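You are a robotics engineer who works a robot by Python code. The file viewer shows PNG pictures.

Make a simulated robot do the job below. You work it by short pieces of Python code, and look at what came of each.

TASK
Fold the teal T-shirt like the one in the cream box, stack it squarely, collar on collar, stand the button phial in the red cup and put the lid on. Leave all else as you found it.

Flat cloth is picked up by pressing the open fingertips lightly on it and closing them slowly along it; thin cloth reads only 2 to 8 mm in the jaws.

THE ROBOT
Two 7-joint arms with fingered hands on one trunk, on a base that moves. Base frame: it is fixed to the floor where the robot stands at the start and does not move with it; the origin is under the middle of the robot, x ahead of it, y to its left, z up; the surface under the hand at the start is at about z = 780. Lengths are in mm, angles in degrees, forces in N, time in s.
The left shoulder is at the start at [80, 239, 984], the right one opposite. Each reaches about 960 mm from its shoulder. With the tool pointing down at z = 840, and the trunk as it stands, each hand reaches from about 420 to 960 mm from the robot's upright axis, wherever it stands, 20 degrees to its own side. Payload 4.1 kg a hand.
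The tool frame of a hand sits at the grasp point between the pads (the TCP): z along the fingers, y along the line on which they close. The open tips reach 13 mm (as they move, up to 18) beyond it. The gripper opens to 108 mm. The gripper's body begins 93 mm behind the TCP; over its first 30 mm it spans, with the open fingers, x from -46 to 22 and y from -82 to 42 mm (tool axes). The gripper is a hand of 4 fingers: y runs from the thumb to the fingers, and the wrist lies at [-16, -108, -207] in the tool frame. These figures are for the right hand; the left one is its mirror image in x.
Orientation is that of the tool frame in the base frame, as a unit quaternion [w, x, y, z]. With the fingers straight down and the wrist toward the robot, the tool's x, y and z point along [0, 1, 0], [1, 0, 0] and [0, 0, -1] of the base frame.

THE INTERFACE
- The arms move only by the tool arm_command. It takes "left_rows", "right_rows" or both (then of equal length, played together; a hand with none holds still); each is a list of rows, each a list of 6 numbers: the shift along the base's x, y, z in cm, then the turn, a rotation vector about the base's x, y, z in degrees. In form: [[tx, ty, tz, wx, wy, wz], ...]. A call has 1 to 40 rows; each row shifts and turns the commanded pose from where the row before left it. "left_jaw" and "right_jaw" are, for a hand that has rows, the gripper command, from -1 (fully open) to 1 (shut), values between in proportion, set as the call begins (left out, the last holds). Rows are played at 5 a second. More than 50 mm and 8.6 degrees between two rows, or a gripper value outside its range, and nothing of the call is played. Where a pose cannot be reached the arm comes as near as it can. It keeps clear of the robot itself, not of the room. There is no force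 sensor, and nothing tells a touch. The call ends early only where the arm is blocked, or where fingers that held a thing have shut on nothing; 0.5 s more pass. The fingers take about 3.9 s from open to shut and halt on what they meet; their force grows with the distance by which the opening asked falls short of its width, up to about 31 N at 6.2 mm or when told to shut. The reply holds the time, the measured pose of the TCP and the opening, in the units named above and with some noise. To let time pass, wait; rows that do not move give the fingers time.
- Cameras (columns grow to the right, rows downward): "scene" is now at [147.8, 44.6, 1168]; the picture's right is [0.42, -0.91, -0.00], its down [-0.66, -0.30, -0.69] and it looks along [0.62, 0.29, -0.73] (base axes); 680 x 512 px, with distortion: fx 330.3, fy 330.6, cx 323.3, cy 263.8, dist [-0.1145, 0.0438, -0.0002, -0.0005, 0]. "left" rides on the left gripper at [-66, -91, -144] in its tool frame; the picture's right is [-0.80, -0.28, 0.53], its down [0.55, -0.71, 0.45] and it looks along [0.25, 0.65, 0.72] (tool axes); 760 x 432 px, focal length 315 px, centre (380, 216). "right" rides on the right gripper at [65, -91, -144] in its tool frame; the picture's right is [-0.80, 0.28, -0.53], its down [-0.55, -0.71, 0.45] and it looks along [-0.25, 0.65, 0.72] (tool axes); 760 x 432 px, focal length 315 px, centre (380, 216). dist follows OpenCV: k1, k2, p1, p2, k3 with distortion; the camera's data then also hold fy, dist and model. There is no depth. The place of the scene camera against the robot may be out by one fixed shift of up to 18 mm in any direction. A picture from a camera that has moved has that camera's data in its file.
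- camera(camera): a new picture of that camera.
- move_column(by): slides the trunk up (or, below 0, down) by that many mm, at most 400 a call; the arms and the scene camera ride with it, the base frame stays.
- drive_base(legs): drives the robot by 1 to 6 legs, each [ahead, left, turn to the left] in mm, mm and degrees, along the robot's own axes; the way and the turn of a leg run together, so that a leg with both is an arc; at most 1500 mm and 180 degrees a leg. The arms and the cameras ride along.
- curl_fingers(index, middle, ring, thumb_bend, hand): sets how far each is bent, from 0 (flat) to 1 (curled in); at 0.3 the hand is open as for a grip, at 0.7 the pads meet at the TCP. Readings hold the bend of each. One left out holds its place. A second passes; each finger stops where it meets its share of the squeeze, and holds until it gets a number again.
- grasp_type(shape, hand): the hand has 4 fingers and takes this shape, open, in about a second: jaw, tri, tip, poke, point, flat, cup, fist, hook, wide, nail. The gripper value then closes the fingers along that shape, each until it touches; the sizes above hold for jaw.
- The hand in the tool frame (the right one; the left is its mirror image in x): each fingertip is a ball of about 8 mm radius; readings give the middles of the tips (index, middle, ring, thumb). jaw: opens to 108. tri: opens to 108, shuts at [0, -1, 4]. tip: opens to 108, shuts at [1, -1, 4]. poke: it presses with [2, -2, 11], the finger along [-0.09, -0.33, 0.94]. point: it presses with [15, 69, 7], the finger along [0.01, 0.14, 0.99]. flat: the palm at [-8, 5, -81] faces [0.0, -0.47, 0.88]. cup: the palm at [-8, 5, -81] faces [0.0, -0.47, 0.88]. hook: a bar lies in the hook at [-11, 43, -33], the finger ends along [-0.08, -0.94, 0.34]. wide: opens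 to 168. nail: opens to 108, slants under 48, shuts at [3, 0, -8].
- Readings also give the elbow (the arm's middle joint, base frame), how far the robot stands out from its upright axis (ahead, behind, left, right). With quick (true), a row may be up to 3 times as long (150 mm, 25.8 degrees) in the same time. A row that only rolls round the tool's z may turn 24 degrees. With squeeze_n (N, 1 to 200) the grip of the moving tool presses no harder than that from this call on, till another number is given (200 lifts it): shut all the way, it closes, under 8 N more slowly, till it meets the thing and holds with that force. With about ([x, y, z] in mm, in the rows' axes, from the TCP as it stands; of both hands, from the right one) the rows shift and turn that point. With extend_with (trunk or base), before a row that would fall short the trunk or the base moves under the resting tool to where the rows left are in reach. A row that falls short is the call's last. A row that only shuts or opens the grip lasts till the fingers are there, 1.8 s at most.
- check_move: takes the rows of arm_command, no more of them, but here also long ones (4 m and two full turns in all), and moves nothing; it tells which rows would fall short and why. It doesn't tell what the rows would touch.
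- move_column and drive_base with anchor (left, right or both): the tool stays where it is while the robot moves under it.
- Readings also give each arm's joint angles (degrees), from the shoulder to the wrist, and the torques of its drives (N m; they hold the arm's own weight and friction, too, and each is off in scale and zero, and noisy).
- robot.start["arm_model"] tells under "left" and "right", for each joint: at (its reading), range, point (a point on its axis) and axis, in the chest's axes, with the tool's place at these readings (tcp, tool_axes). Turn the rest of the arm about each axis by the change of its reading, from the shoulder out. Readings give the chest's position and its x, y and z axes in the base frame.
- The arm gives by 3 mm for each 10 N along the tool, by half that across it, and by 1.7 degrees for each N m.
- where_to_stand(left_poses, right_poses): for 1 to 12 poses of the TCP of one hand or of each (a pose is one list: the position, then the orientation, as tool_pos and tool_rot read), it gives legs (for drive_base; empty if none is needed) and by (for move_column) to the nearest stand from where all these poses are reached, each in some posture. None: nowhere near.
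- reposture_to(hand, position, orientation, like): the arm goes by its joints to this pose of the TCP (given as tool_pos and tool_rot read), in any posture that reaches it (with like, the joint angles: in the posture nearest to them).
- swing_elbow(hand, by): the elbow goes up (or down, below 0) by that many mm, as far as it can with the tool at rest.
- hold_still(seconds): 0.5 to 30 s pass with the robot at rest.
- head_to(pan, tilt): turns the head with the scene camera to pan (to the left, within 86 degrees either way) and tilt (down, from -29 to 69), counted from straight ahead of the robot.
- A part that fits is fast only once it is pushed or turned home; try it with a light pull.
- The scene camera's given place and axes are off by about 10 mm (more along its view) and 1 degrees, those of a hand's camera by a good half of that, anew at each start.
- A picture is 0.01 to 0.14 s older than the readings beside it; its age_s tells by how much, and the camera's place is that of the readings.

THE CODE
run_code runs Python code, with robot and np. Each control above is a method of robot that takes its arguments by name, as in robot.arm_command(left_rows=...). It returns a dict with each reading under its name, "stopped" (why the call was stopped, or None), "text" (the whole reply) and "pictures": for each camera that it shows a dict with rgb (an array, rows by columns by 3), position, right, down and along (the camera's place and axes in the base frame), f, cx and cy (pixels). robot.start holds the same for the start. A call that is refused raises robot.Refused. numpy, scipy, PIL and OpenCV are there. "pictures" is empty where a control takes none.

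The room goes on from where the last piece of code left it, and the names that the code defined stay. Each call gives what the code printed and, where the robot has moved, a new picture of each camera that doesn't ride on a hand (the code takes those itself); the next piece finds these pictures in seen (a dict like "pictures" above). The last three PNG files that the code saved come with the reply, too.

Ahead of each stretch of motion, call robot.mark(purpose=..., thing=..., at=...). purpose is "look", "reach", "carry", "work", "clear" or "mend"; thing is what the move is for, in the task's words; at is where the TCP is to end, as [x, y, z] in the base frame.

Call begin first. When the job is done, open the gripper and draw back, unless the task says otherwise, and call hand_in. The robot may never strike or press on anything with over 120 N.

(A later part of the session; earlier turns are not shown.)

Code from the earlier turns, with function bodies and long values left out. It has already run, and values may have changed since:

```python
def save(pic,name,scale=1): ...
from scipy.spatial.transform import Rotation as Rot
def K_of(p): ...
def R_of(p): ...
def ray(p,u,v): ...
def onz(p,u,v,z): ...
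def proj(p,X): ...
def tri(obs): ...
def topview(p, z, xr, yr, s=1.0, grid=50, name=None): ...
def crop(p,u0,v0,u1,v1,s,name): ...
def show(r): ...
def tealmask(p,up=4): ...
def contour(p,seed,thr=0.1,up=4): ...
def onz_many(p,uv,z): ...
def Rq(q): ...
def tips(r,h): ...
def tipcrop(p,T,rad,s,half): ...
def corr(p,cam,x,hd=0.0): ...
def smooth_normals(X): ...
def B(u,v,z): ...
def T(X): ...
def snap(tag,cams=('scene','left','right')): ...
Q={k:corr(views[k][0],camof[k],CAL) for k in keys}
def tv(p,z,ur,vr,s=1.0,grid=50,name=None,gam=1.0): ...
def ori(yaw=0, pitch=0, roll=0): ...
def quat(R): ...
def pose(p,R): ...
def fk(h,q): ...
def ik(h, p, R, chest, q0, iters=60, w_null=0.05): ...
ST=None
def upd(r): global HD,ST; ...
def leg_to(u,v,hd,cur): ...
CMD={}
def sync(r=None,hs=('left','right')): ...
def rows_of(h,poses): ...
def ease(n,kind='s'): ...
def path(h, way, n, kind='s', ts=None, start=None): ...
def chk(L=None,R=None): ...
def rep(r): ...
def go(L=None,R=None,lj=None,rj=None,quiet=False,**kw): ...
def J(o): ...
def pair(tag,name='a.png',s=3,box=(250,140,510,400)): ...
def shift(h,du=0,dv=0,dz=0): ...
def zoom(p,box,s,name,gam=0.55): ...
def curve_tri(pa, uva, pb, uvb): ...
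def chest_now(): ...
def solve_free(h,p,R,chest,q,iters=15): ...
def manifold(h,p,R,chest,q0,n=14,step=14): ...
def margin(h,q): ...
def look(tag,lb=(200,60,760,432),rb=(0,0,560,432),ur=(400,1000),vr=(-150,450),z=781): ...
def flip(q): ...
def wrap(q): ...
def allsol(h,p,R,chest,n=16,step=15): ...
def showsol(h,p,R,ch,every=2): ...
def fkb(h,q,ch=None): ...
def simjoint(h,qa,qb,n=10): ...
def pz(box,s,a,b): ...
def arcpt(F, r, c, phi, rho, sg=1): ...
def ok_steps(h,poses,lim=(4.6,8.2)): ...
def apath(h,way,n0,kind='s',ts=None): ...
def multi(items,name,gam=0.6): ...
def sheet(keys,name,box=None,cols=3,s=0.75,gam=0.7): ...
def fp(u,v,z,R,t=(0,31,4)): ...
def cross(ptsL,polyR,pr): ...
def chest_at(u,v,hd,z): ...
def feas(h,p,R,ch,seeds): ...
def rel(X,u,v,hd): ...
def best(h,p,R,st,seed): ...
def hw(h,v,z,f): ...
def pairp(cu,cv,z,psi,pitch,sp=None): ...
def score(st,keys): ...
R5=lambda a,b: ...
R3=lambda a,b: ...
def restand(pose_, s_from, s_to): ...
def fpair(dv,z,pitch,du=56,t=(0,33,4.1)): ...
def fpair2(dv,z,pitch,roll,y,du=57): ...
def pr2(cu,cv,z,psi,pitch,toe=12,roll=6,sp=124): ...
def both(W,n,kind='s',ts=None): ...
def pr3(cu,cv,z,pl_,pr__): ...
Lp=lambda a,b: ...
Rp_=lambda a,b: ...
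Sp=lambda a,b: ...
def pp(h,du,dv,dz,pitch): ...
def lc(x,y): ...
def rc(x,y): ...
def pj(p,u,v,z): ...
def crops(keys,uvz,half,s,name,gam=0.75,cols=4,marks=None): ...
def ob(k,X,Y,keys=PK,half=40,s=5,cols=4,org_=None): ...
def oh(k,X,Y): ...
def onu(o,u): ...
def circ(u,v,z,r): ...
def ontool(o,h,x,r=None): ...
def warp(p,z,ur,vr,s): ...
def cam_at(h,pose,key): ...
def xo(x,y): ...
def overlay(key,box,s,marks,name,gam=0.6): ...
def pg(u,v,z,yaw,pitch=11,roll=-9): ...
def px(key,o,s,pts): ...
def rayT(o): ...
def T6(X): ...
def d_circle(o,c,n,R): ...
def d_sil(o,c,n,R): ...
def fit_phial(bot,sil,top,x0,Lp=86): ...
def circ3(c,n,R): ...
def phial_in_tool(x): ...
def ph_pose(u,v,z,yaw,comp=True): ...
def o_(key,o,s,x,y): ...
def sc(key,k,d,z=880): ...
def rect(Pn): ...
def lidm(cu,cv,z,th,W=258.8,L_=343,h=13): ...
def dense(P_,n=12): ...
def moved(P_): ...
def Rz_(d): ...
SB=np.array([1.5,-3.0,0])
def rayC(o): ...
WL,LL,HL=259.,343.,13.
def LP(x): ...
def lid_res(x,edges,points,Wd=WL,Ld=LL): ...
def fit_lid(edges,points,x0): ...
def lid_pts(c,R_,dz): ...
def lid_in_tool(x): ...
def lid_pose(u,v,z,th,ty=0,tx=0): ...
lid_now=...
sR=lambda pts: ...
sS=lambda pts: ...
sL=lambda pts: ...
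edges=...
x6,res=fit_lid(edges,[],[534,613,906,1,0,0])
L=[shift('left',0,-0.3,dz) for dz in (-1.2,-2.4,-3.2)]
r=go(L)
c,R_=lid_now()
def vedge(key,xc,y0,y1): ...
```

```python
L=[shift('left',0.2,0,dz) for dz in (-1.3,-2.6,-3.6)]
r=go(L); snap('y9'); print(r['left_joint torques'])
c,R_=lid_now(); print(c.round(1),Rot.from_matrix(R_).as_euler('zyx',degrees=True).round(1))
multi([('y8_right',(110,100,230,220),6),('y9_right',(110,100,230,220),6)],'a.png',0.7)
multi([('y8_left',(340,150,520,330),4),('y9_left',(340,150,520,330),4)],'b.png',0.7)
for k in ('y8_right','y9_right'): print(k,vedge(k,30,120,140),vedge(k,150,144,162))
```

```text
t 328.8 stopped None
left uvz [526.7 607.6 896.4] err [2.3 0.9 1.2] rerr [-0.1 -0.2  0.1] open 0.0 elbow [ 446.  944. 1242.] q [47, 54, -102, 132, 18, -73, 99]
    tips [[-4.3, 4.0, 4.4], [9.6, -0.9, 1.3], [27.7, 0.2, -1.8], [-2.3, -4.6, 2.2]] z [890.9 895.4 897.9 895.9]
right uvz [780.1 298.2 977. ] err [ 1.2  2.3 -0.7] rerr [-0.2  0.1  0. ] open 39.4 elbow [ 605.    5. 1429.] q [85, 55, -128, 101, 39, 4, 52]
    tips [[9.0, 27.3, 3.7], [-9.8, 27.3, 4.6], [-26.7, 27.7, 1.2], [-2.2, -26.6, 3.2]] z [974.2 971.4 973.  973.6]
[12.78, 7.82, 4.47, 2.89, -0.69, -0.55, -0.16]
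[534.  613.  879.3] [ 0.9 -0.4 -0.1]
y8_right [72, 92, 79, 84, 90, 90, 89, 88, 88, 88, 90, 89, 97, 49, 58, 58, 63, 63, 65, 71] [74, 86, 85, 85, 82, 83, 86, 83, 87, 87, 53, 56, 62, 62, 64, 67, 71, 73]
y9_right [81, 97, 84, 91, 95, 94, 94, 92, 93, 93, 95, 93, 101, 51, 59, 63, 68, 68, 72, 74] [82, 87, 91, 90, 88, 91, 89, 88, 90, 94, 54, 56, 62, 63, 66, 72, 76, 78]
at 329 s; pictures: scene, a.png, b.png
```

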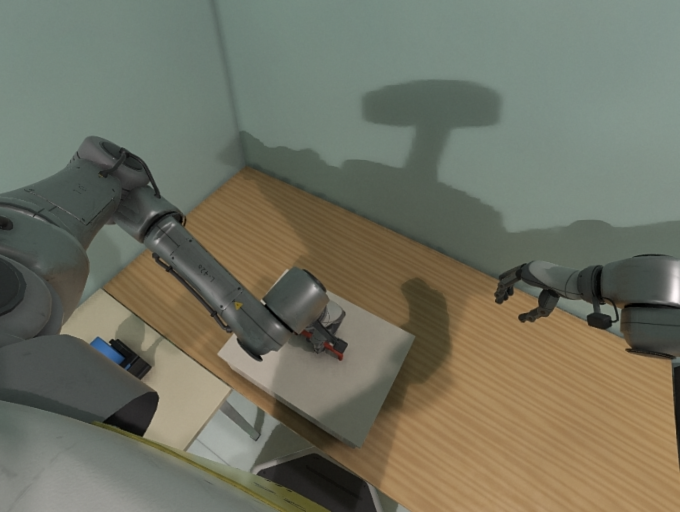

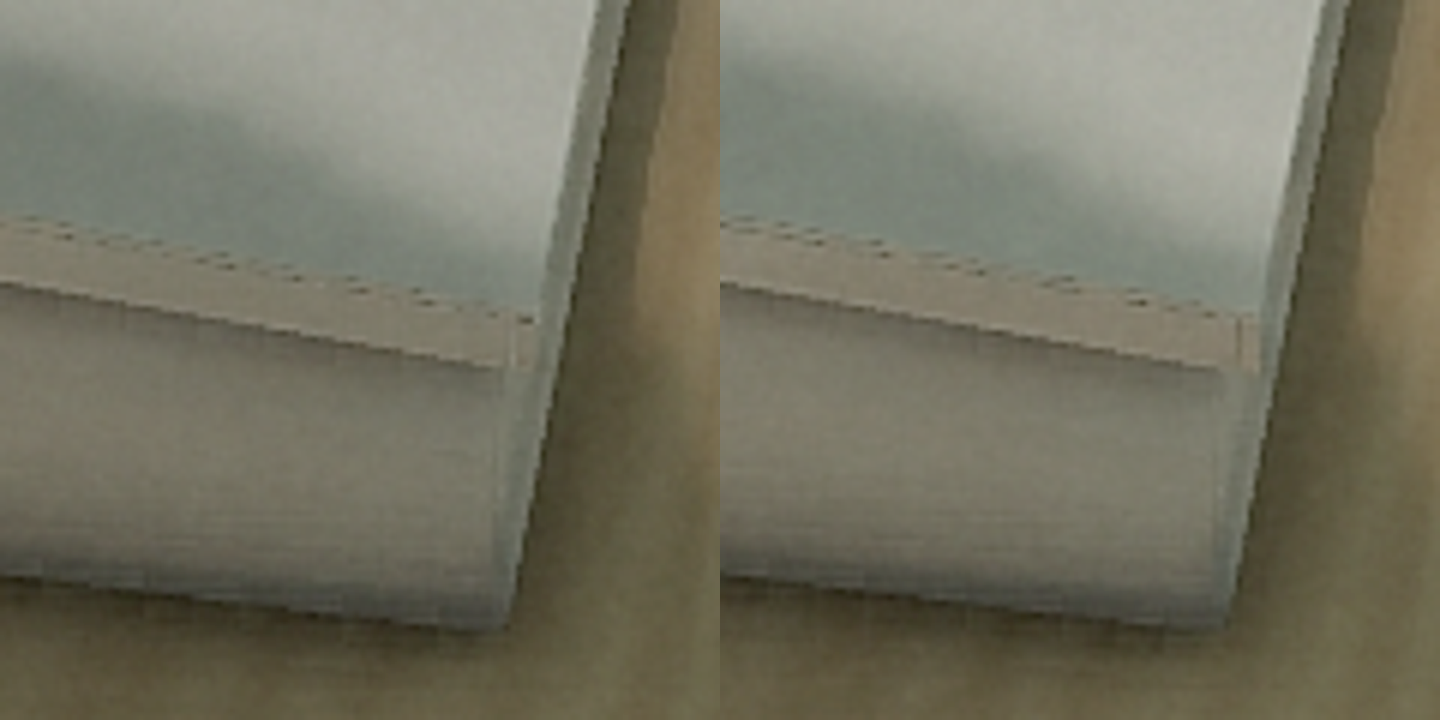

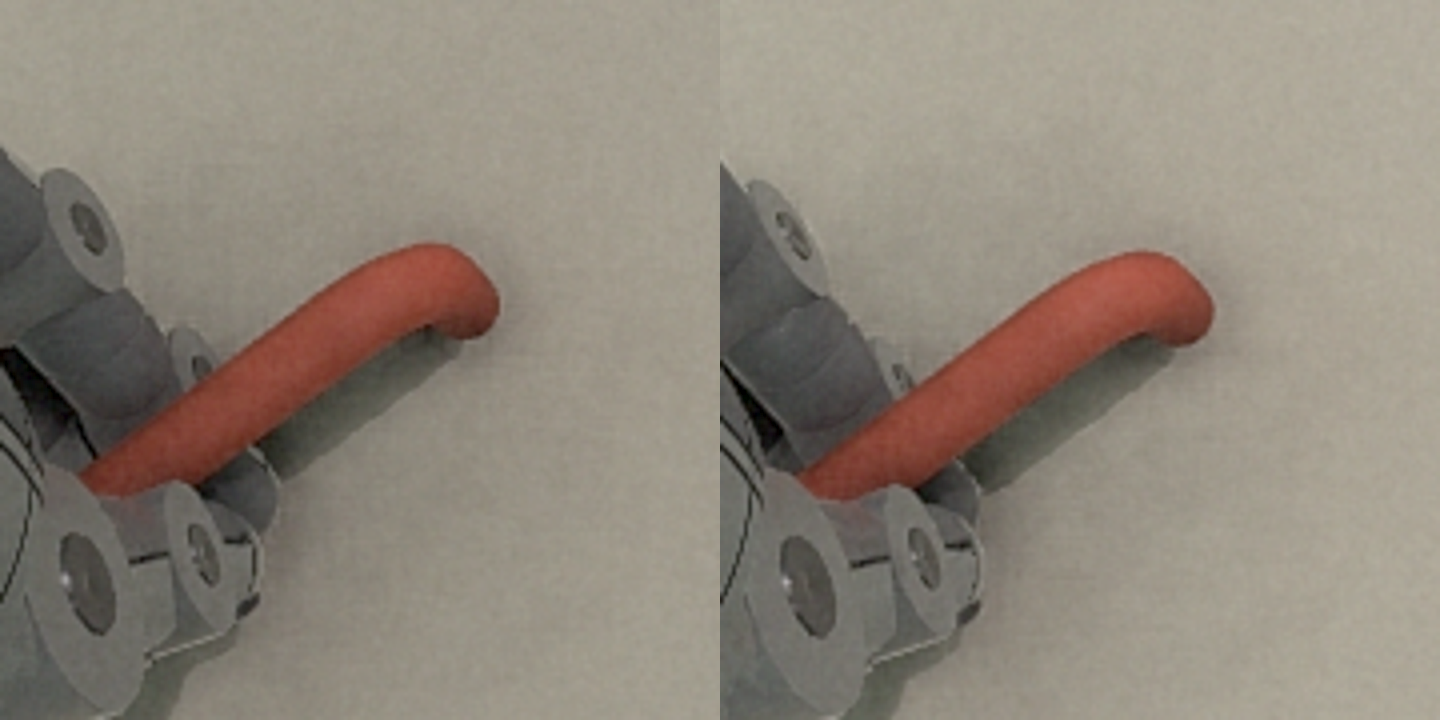

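```python
barw=CMD['left'][0]+CMD['left'][1]@np.array([0,1,-16.])
def about_bar(dp,dz):
    ax=B(0,1,0); M=Rot.from_rotvec(-ax*np.radians(dp)).as_matrix(); return (barw+M@(CMD['left'][0]-barw)+np.array([0,0,dz]),M@CMD['left'][1])
L=[about_bar(dp,dz) for dp,dz in [(0,2),(0,3.2),(0.5,3.6),(2,4),(4.5,4.5),(7.5,5),(10,5.5),(11.5,6),(12,6.5)]]
print([T(p_[0]+p_[1]@np.array([0,28,4.])).round(1).tolist() for p_ in L[::4]])
robot.mark(purpose='clear',thing='lid',at=list(B(470,720,1030)))
r=go(L,lj=J(44),squeeze_n=200); snap('z1')
multi([('y9_right',(110,100,230,220),6),('z1_right',(110,100,230,220),6)],'a.png',0.7)
zoom(Q['z1_left'],(250,130,560,420),3.5,'b.png',0.7)
```

```text
[[549.3, 605.2, 884.0], [551.5, 605.2, 888.0], [554.7, 605.2, 893.0]]
t 331.1 stopped None
left uvz [529.3 608.3 900.6] err [ 1.8  1.7 -0.1] rerr [ 0.2 -0.2  0.1] open 46.0 elbow [ 421.  948. 1220.] q [42, 54, -104, 133, -1, -77, 104]
    tips [[-9.5, 34.7, 4.5], [9.9, 29.9, 3.7], [27.6, 30.1, 0.2], [3.5, -29.8, 3.4]] z [891.4 893.1 896.7 901.2]
right uvz [780.2 297.9 977.1] err [ 1.3  1.9 -0.6] rerr [-0.2  0.1  0. ] open 39.4 elbow [ 605.    5. 1429.] q [85, 55, -128, 101, 39, 4, 52]
    tips [[9.0, 27.3, 3.7], [-9.8, 27.3, 4.6], [-26.7, 27.7, 1.2], [-2.2, -26.6, 3.2]] z [974.3 971.5 973.1 973.7]
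at 331 s; pictures: scene, a.png, b.png
```

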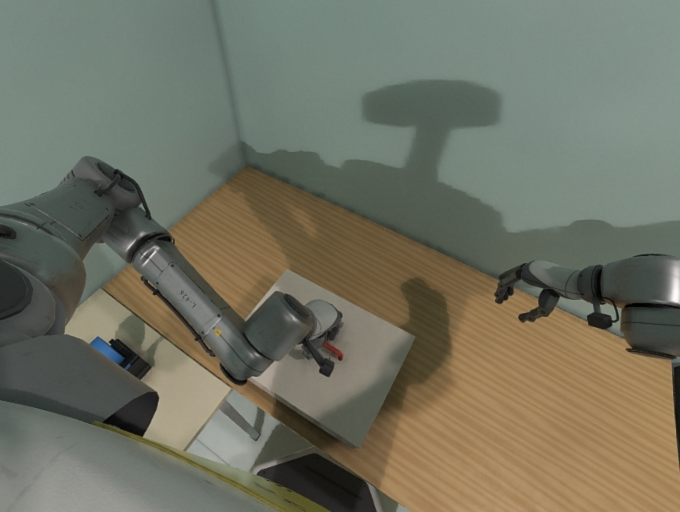

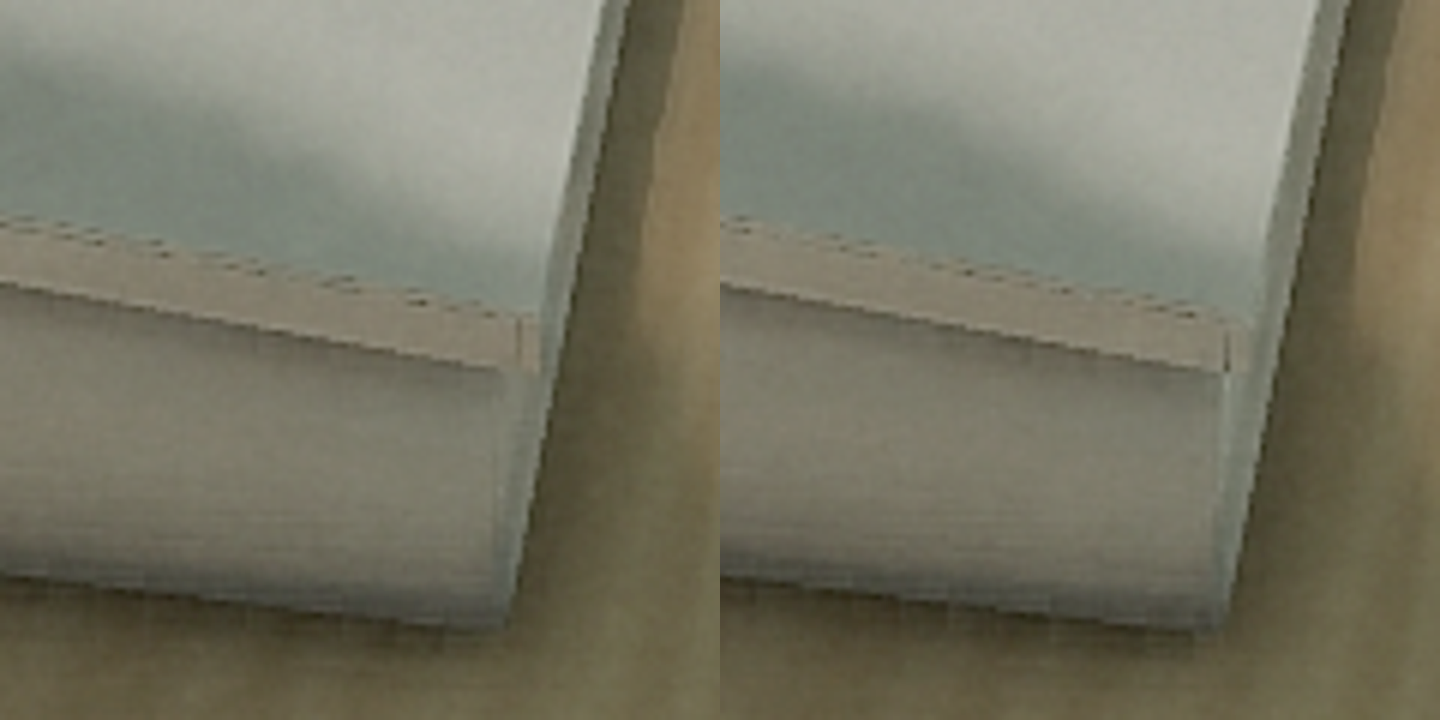

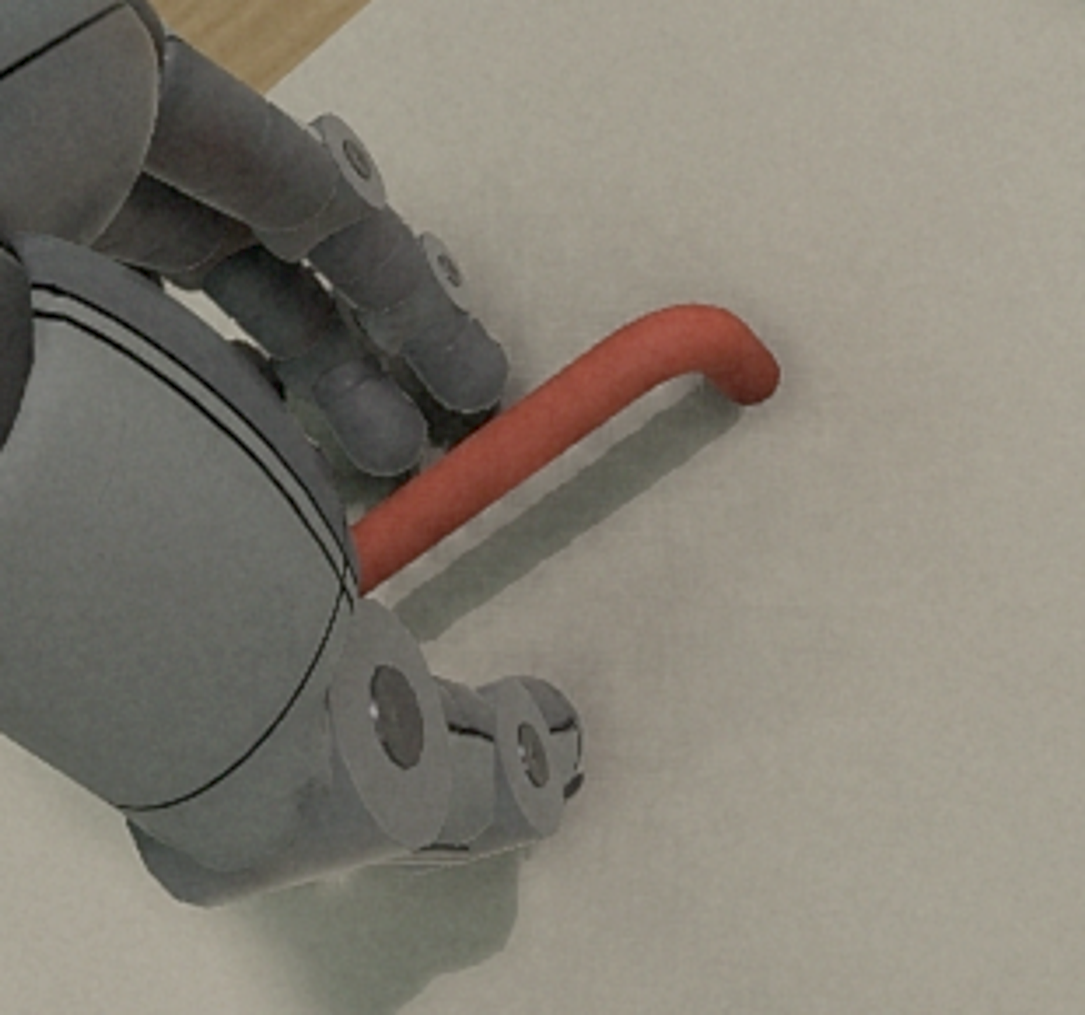

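```python
W=[shift('left',2,0,55),(B(565,720,1000),ori(0,-5,0)),(B(580,900,1020),ori(8,0,0))]
L=apath('left',W,16,'s',ts=np.array([3,6,9.5]))
R=path('right',[(B(730,215,1000),ori(55,0,4))],len(L),'s')
c=chk(L,R)
if 'every row' in c['text']:
    robot.mark(purpose='clear',thing='lid',at=list(L[-1][0]))
    r=go(L,R,lj=-1,rj=-1); snap('z2')
    zoom(Q['z2_scene'],(195,245,435,470),5,'a.png',0.7)
    zoom(Q['z2_right'],(0,0,400,300),3.5,'b.png',0.7)
    zoom(Q['z2_left'],(0,0,760,432),2,'c.png',0.7)
```

```text
left_rows 16 max step 4.45 2.03
right_rows 16 max step 0.85 0.83
every row is in reach
left fingertips at the last pose, as now bent (base frame): [[486.0, 973.0, 1014.0], [479.0, 991.0, 1015.0], [474.0, 1008.0, 1019.0], [423.0, 968.0, 1016.0]]
right fingertips at the last pose, as now bent (base frame): [[699.0, 342.0, 996.0], [715.0, 333.0, 995.0], [731.0, 325.0, 997.0], [684.0, 289.0, 997.0]]
t 335.5 stopped None
left uvz [ 581.7  901.4 1019. ] err [ 1.7  1.4 -1. ] rerr [-0.   0.2 -0.2] open 104.1 elbow [ 254. 1047. 1445.] q [41, 99, -94, 128, -1, -35, 104]
    tips [[-8.7, 61.6, 3.9], [9.9, 61.8, 5.3], [28.4, 62.0, 0.2], [7.0, -61.6, 2.0]] z [1014.9 1013.5 1018.6 1017.2]
right uvz [ 730.2  215.7 1000.3] err [0.2 0.7 0.3] rerr [-0.3 -0.  -0.2] open 106.1 elbow [ 524.  -93. 1427.] q [76, 73, -118, 116, 32, -8, 52]
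    tips [[9.1, 57.8, 4.9], [-10.3, 61.4, 3.4], [-28.0, 62.1, 0.7], [-7.1, -61.1, 2.4]] z [995.8 996.  997.5 997.7]
at 336 s; pictures: scene, a.png, b.png, c.png
```

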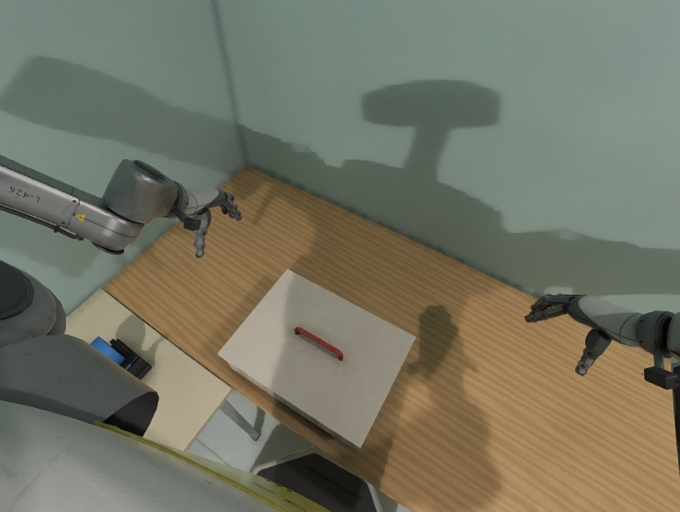

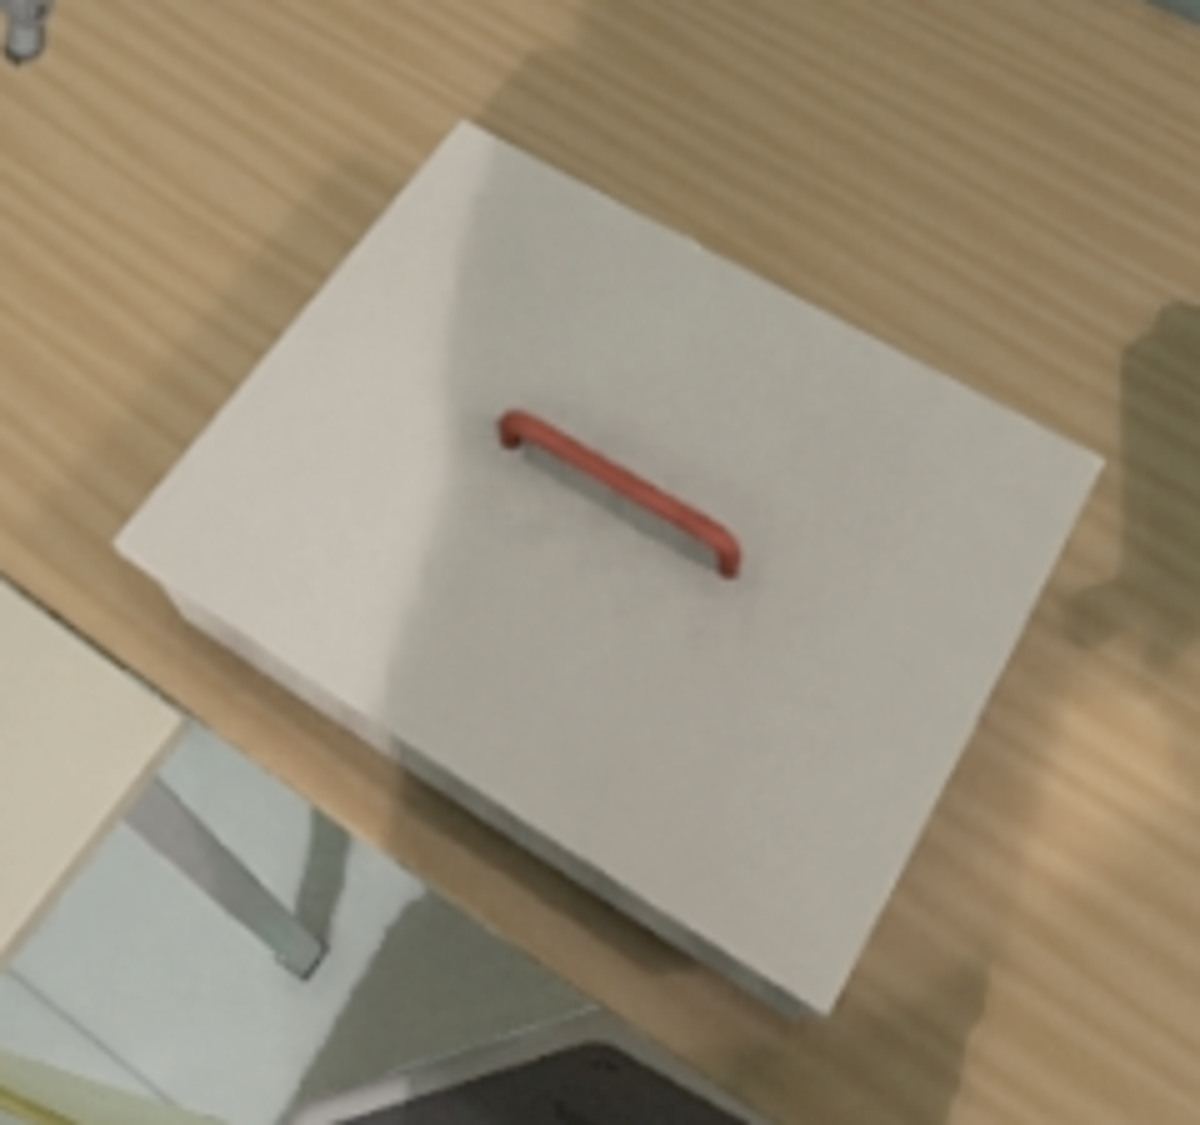

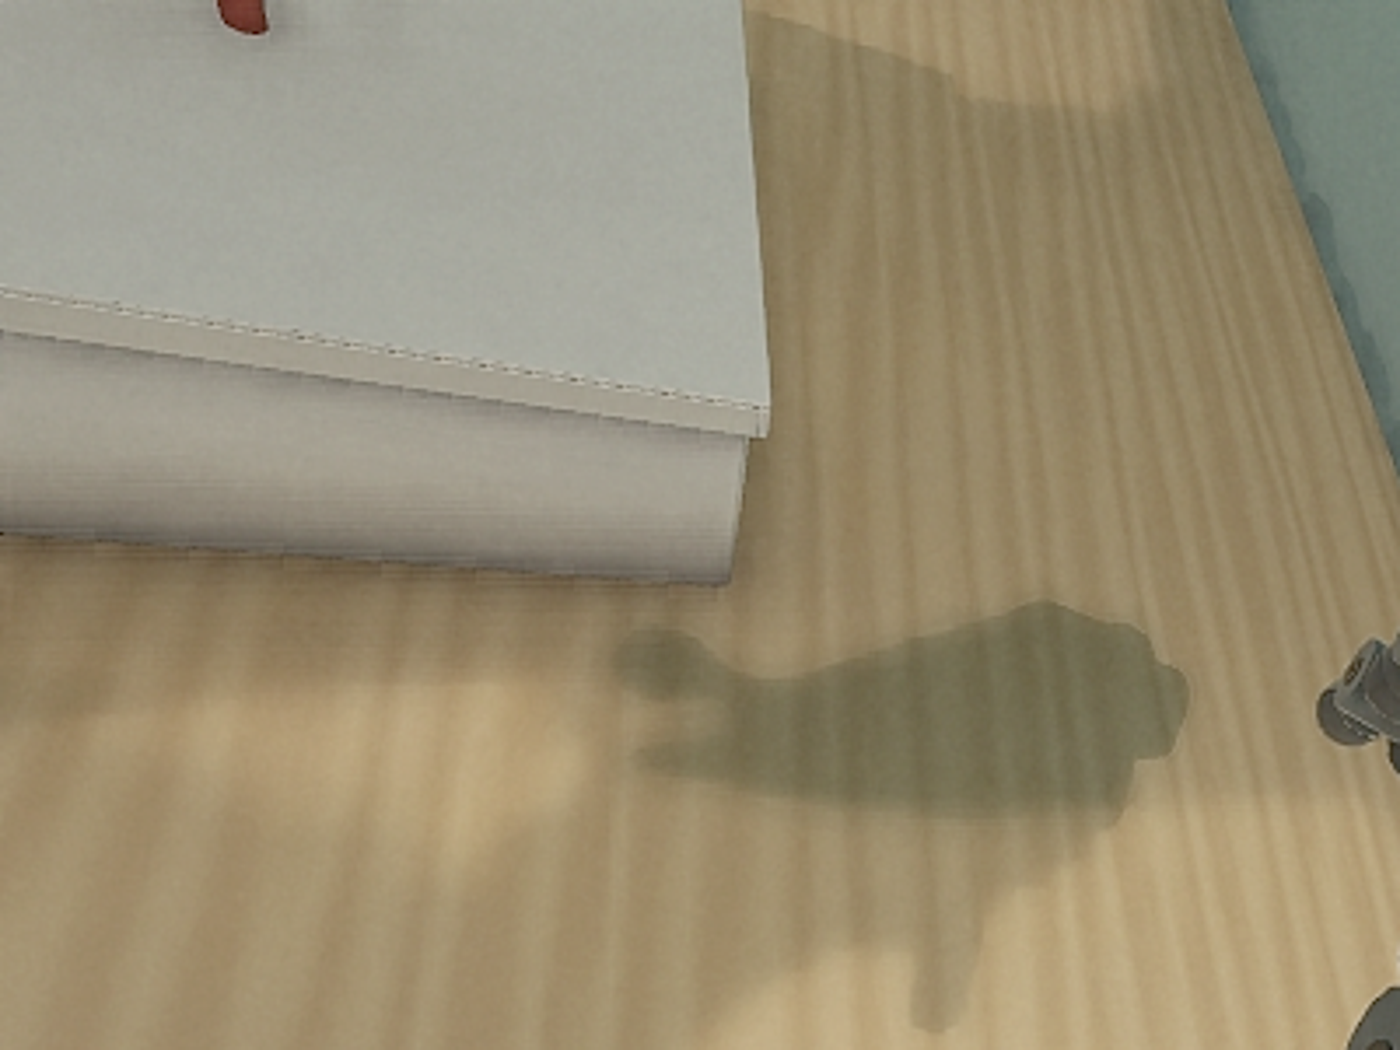

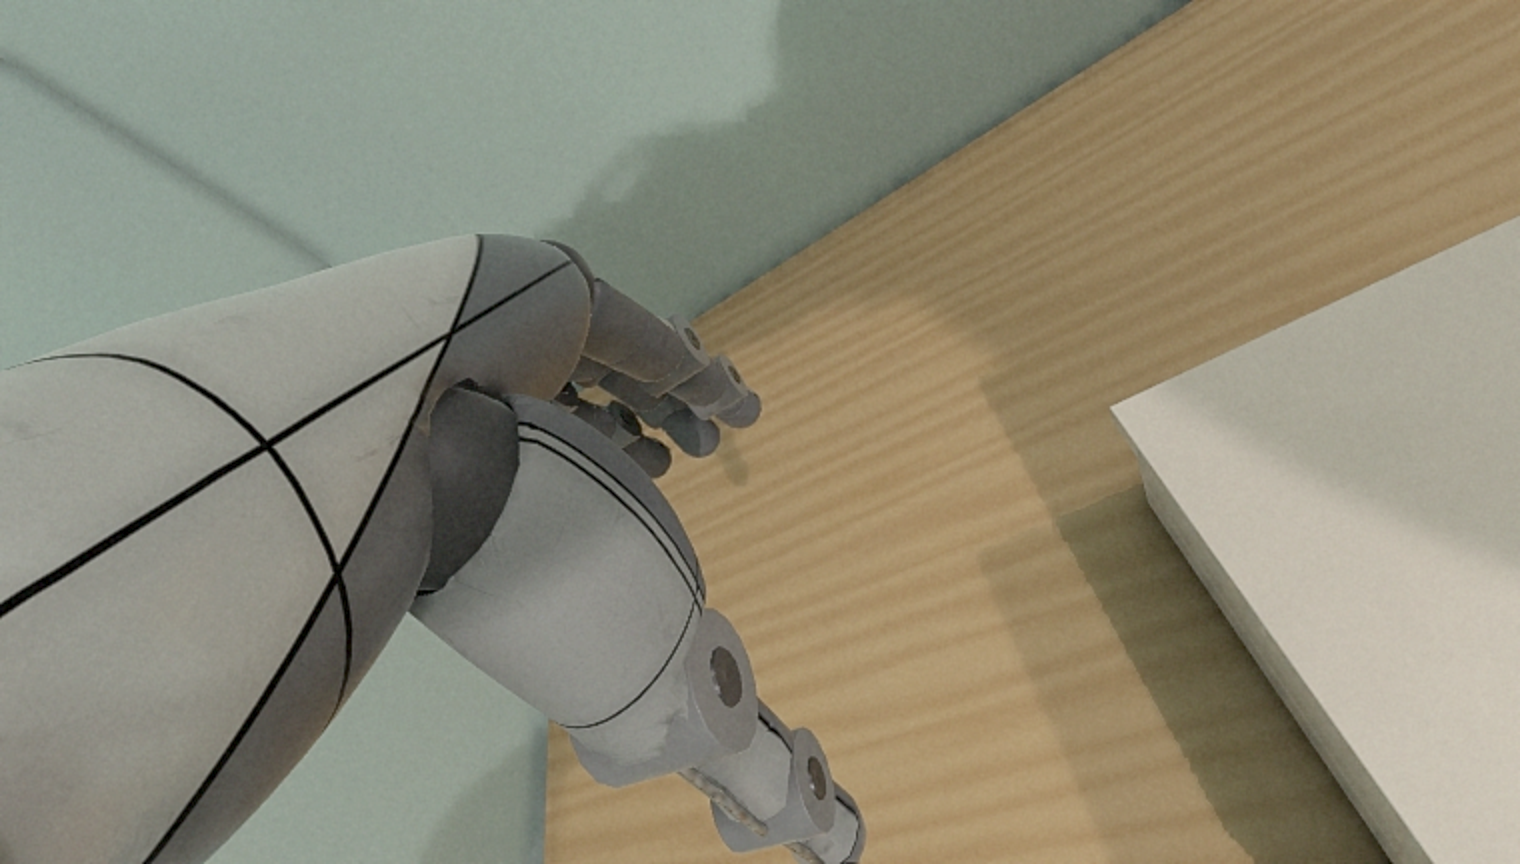

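```python
sR=lambda pts:px('z2_right',(0,0),3.5,pts); sS=lambda pts:px('z2_scene',(195,245),5,pts); sL=lambda pts:px('z2_left',(0,0),2,pts)
edges=[('right',-14,sR([(3,329),(400,385),(764,437)])),('far',0,sR([(770,402),(743,3)])),
 ('far',0,sS([(464,119),(780,289),(1106,461)])),('right',0,sS([(1106,462),(828,1016)])),('near',0,sS([(113,544),(827,1016)])),('left',0,sS([(113,543),(463,119)])),
 ('far',0,sL([(1111,407),(1518,217)]))]
pts=[((WL/2,LL/2,0),sL([(1111,407)])[0]),((WL/2,-LL/2,-14),sR([(766,437)])[0])]
xf,res=fit_lid(edges,pts,[534,613,881,1,0,0]); print(xf.round(2),res); c,R_=LP(xf); print(lid_pts(c,R_,0)[:4].round(1))
```

```text
[532.7 613.1 882.3   0.8   0.3   0.1] [ 0.   0.1 -0.   0.1 -1.5 -0.8 -0.2 -0.1 -1.3 -0.6  0.3  0.5  0.1  0.4
  0.3  0.6  0.1 -1.2  0.2 -0.  -0.  -0. ]
[[405.7 439.8 882.7]
 [664.6 443.5 881.3]
 [659.7 786.5 882. ]
 [400.7 782.7 883.4]]
at 336 s; pictures: none, as the robot has not moved
```

Request:
hand_in()

```text
Handed in.
```

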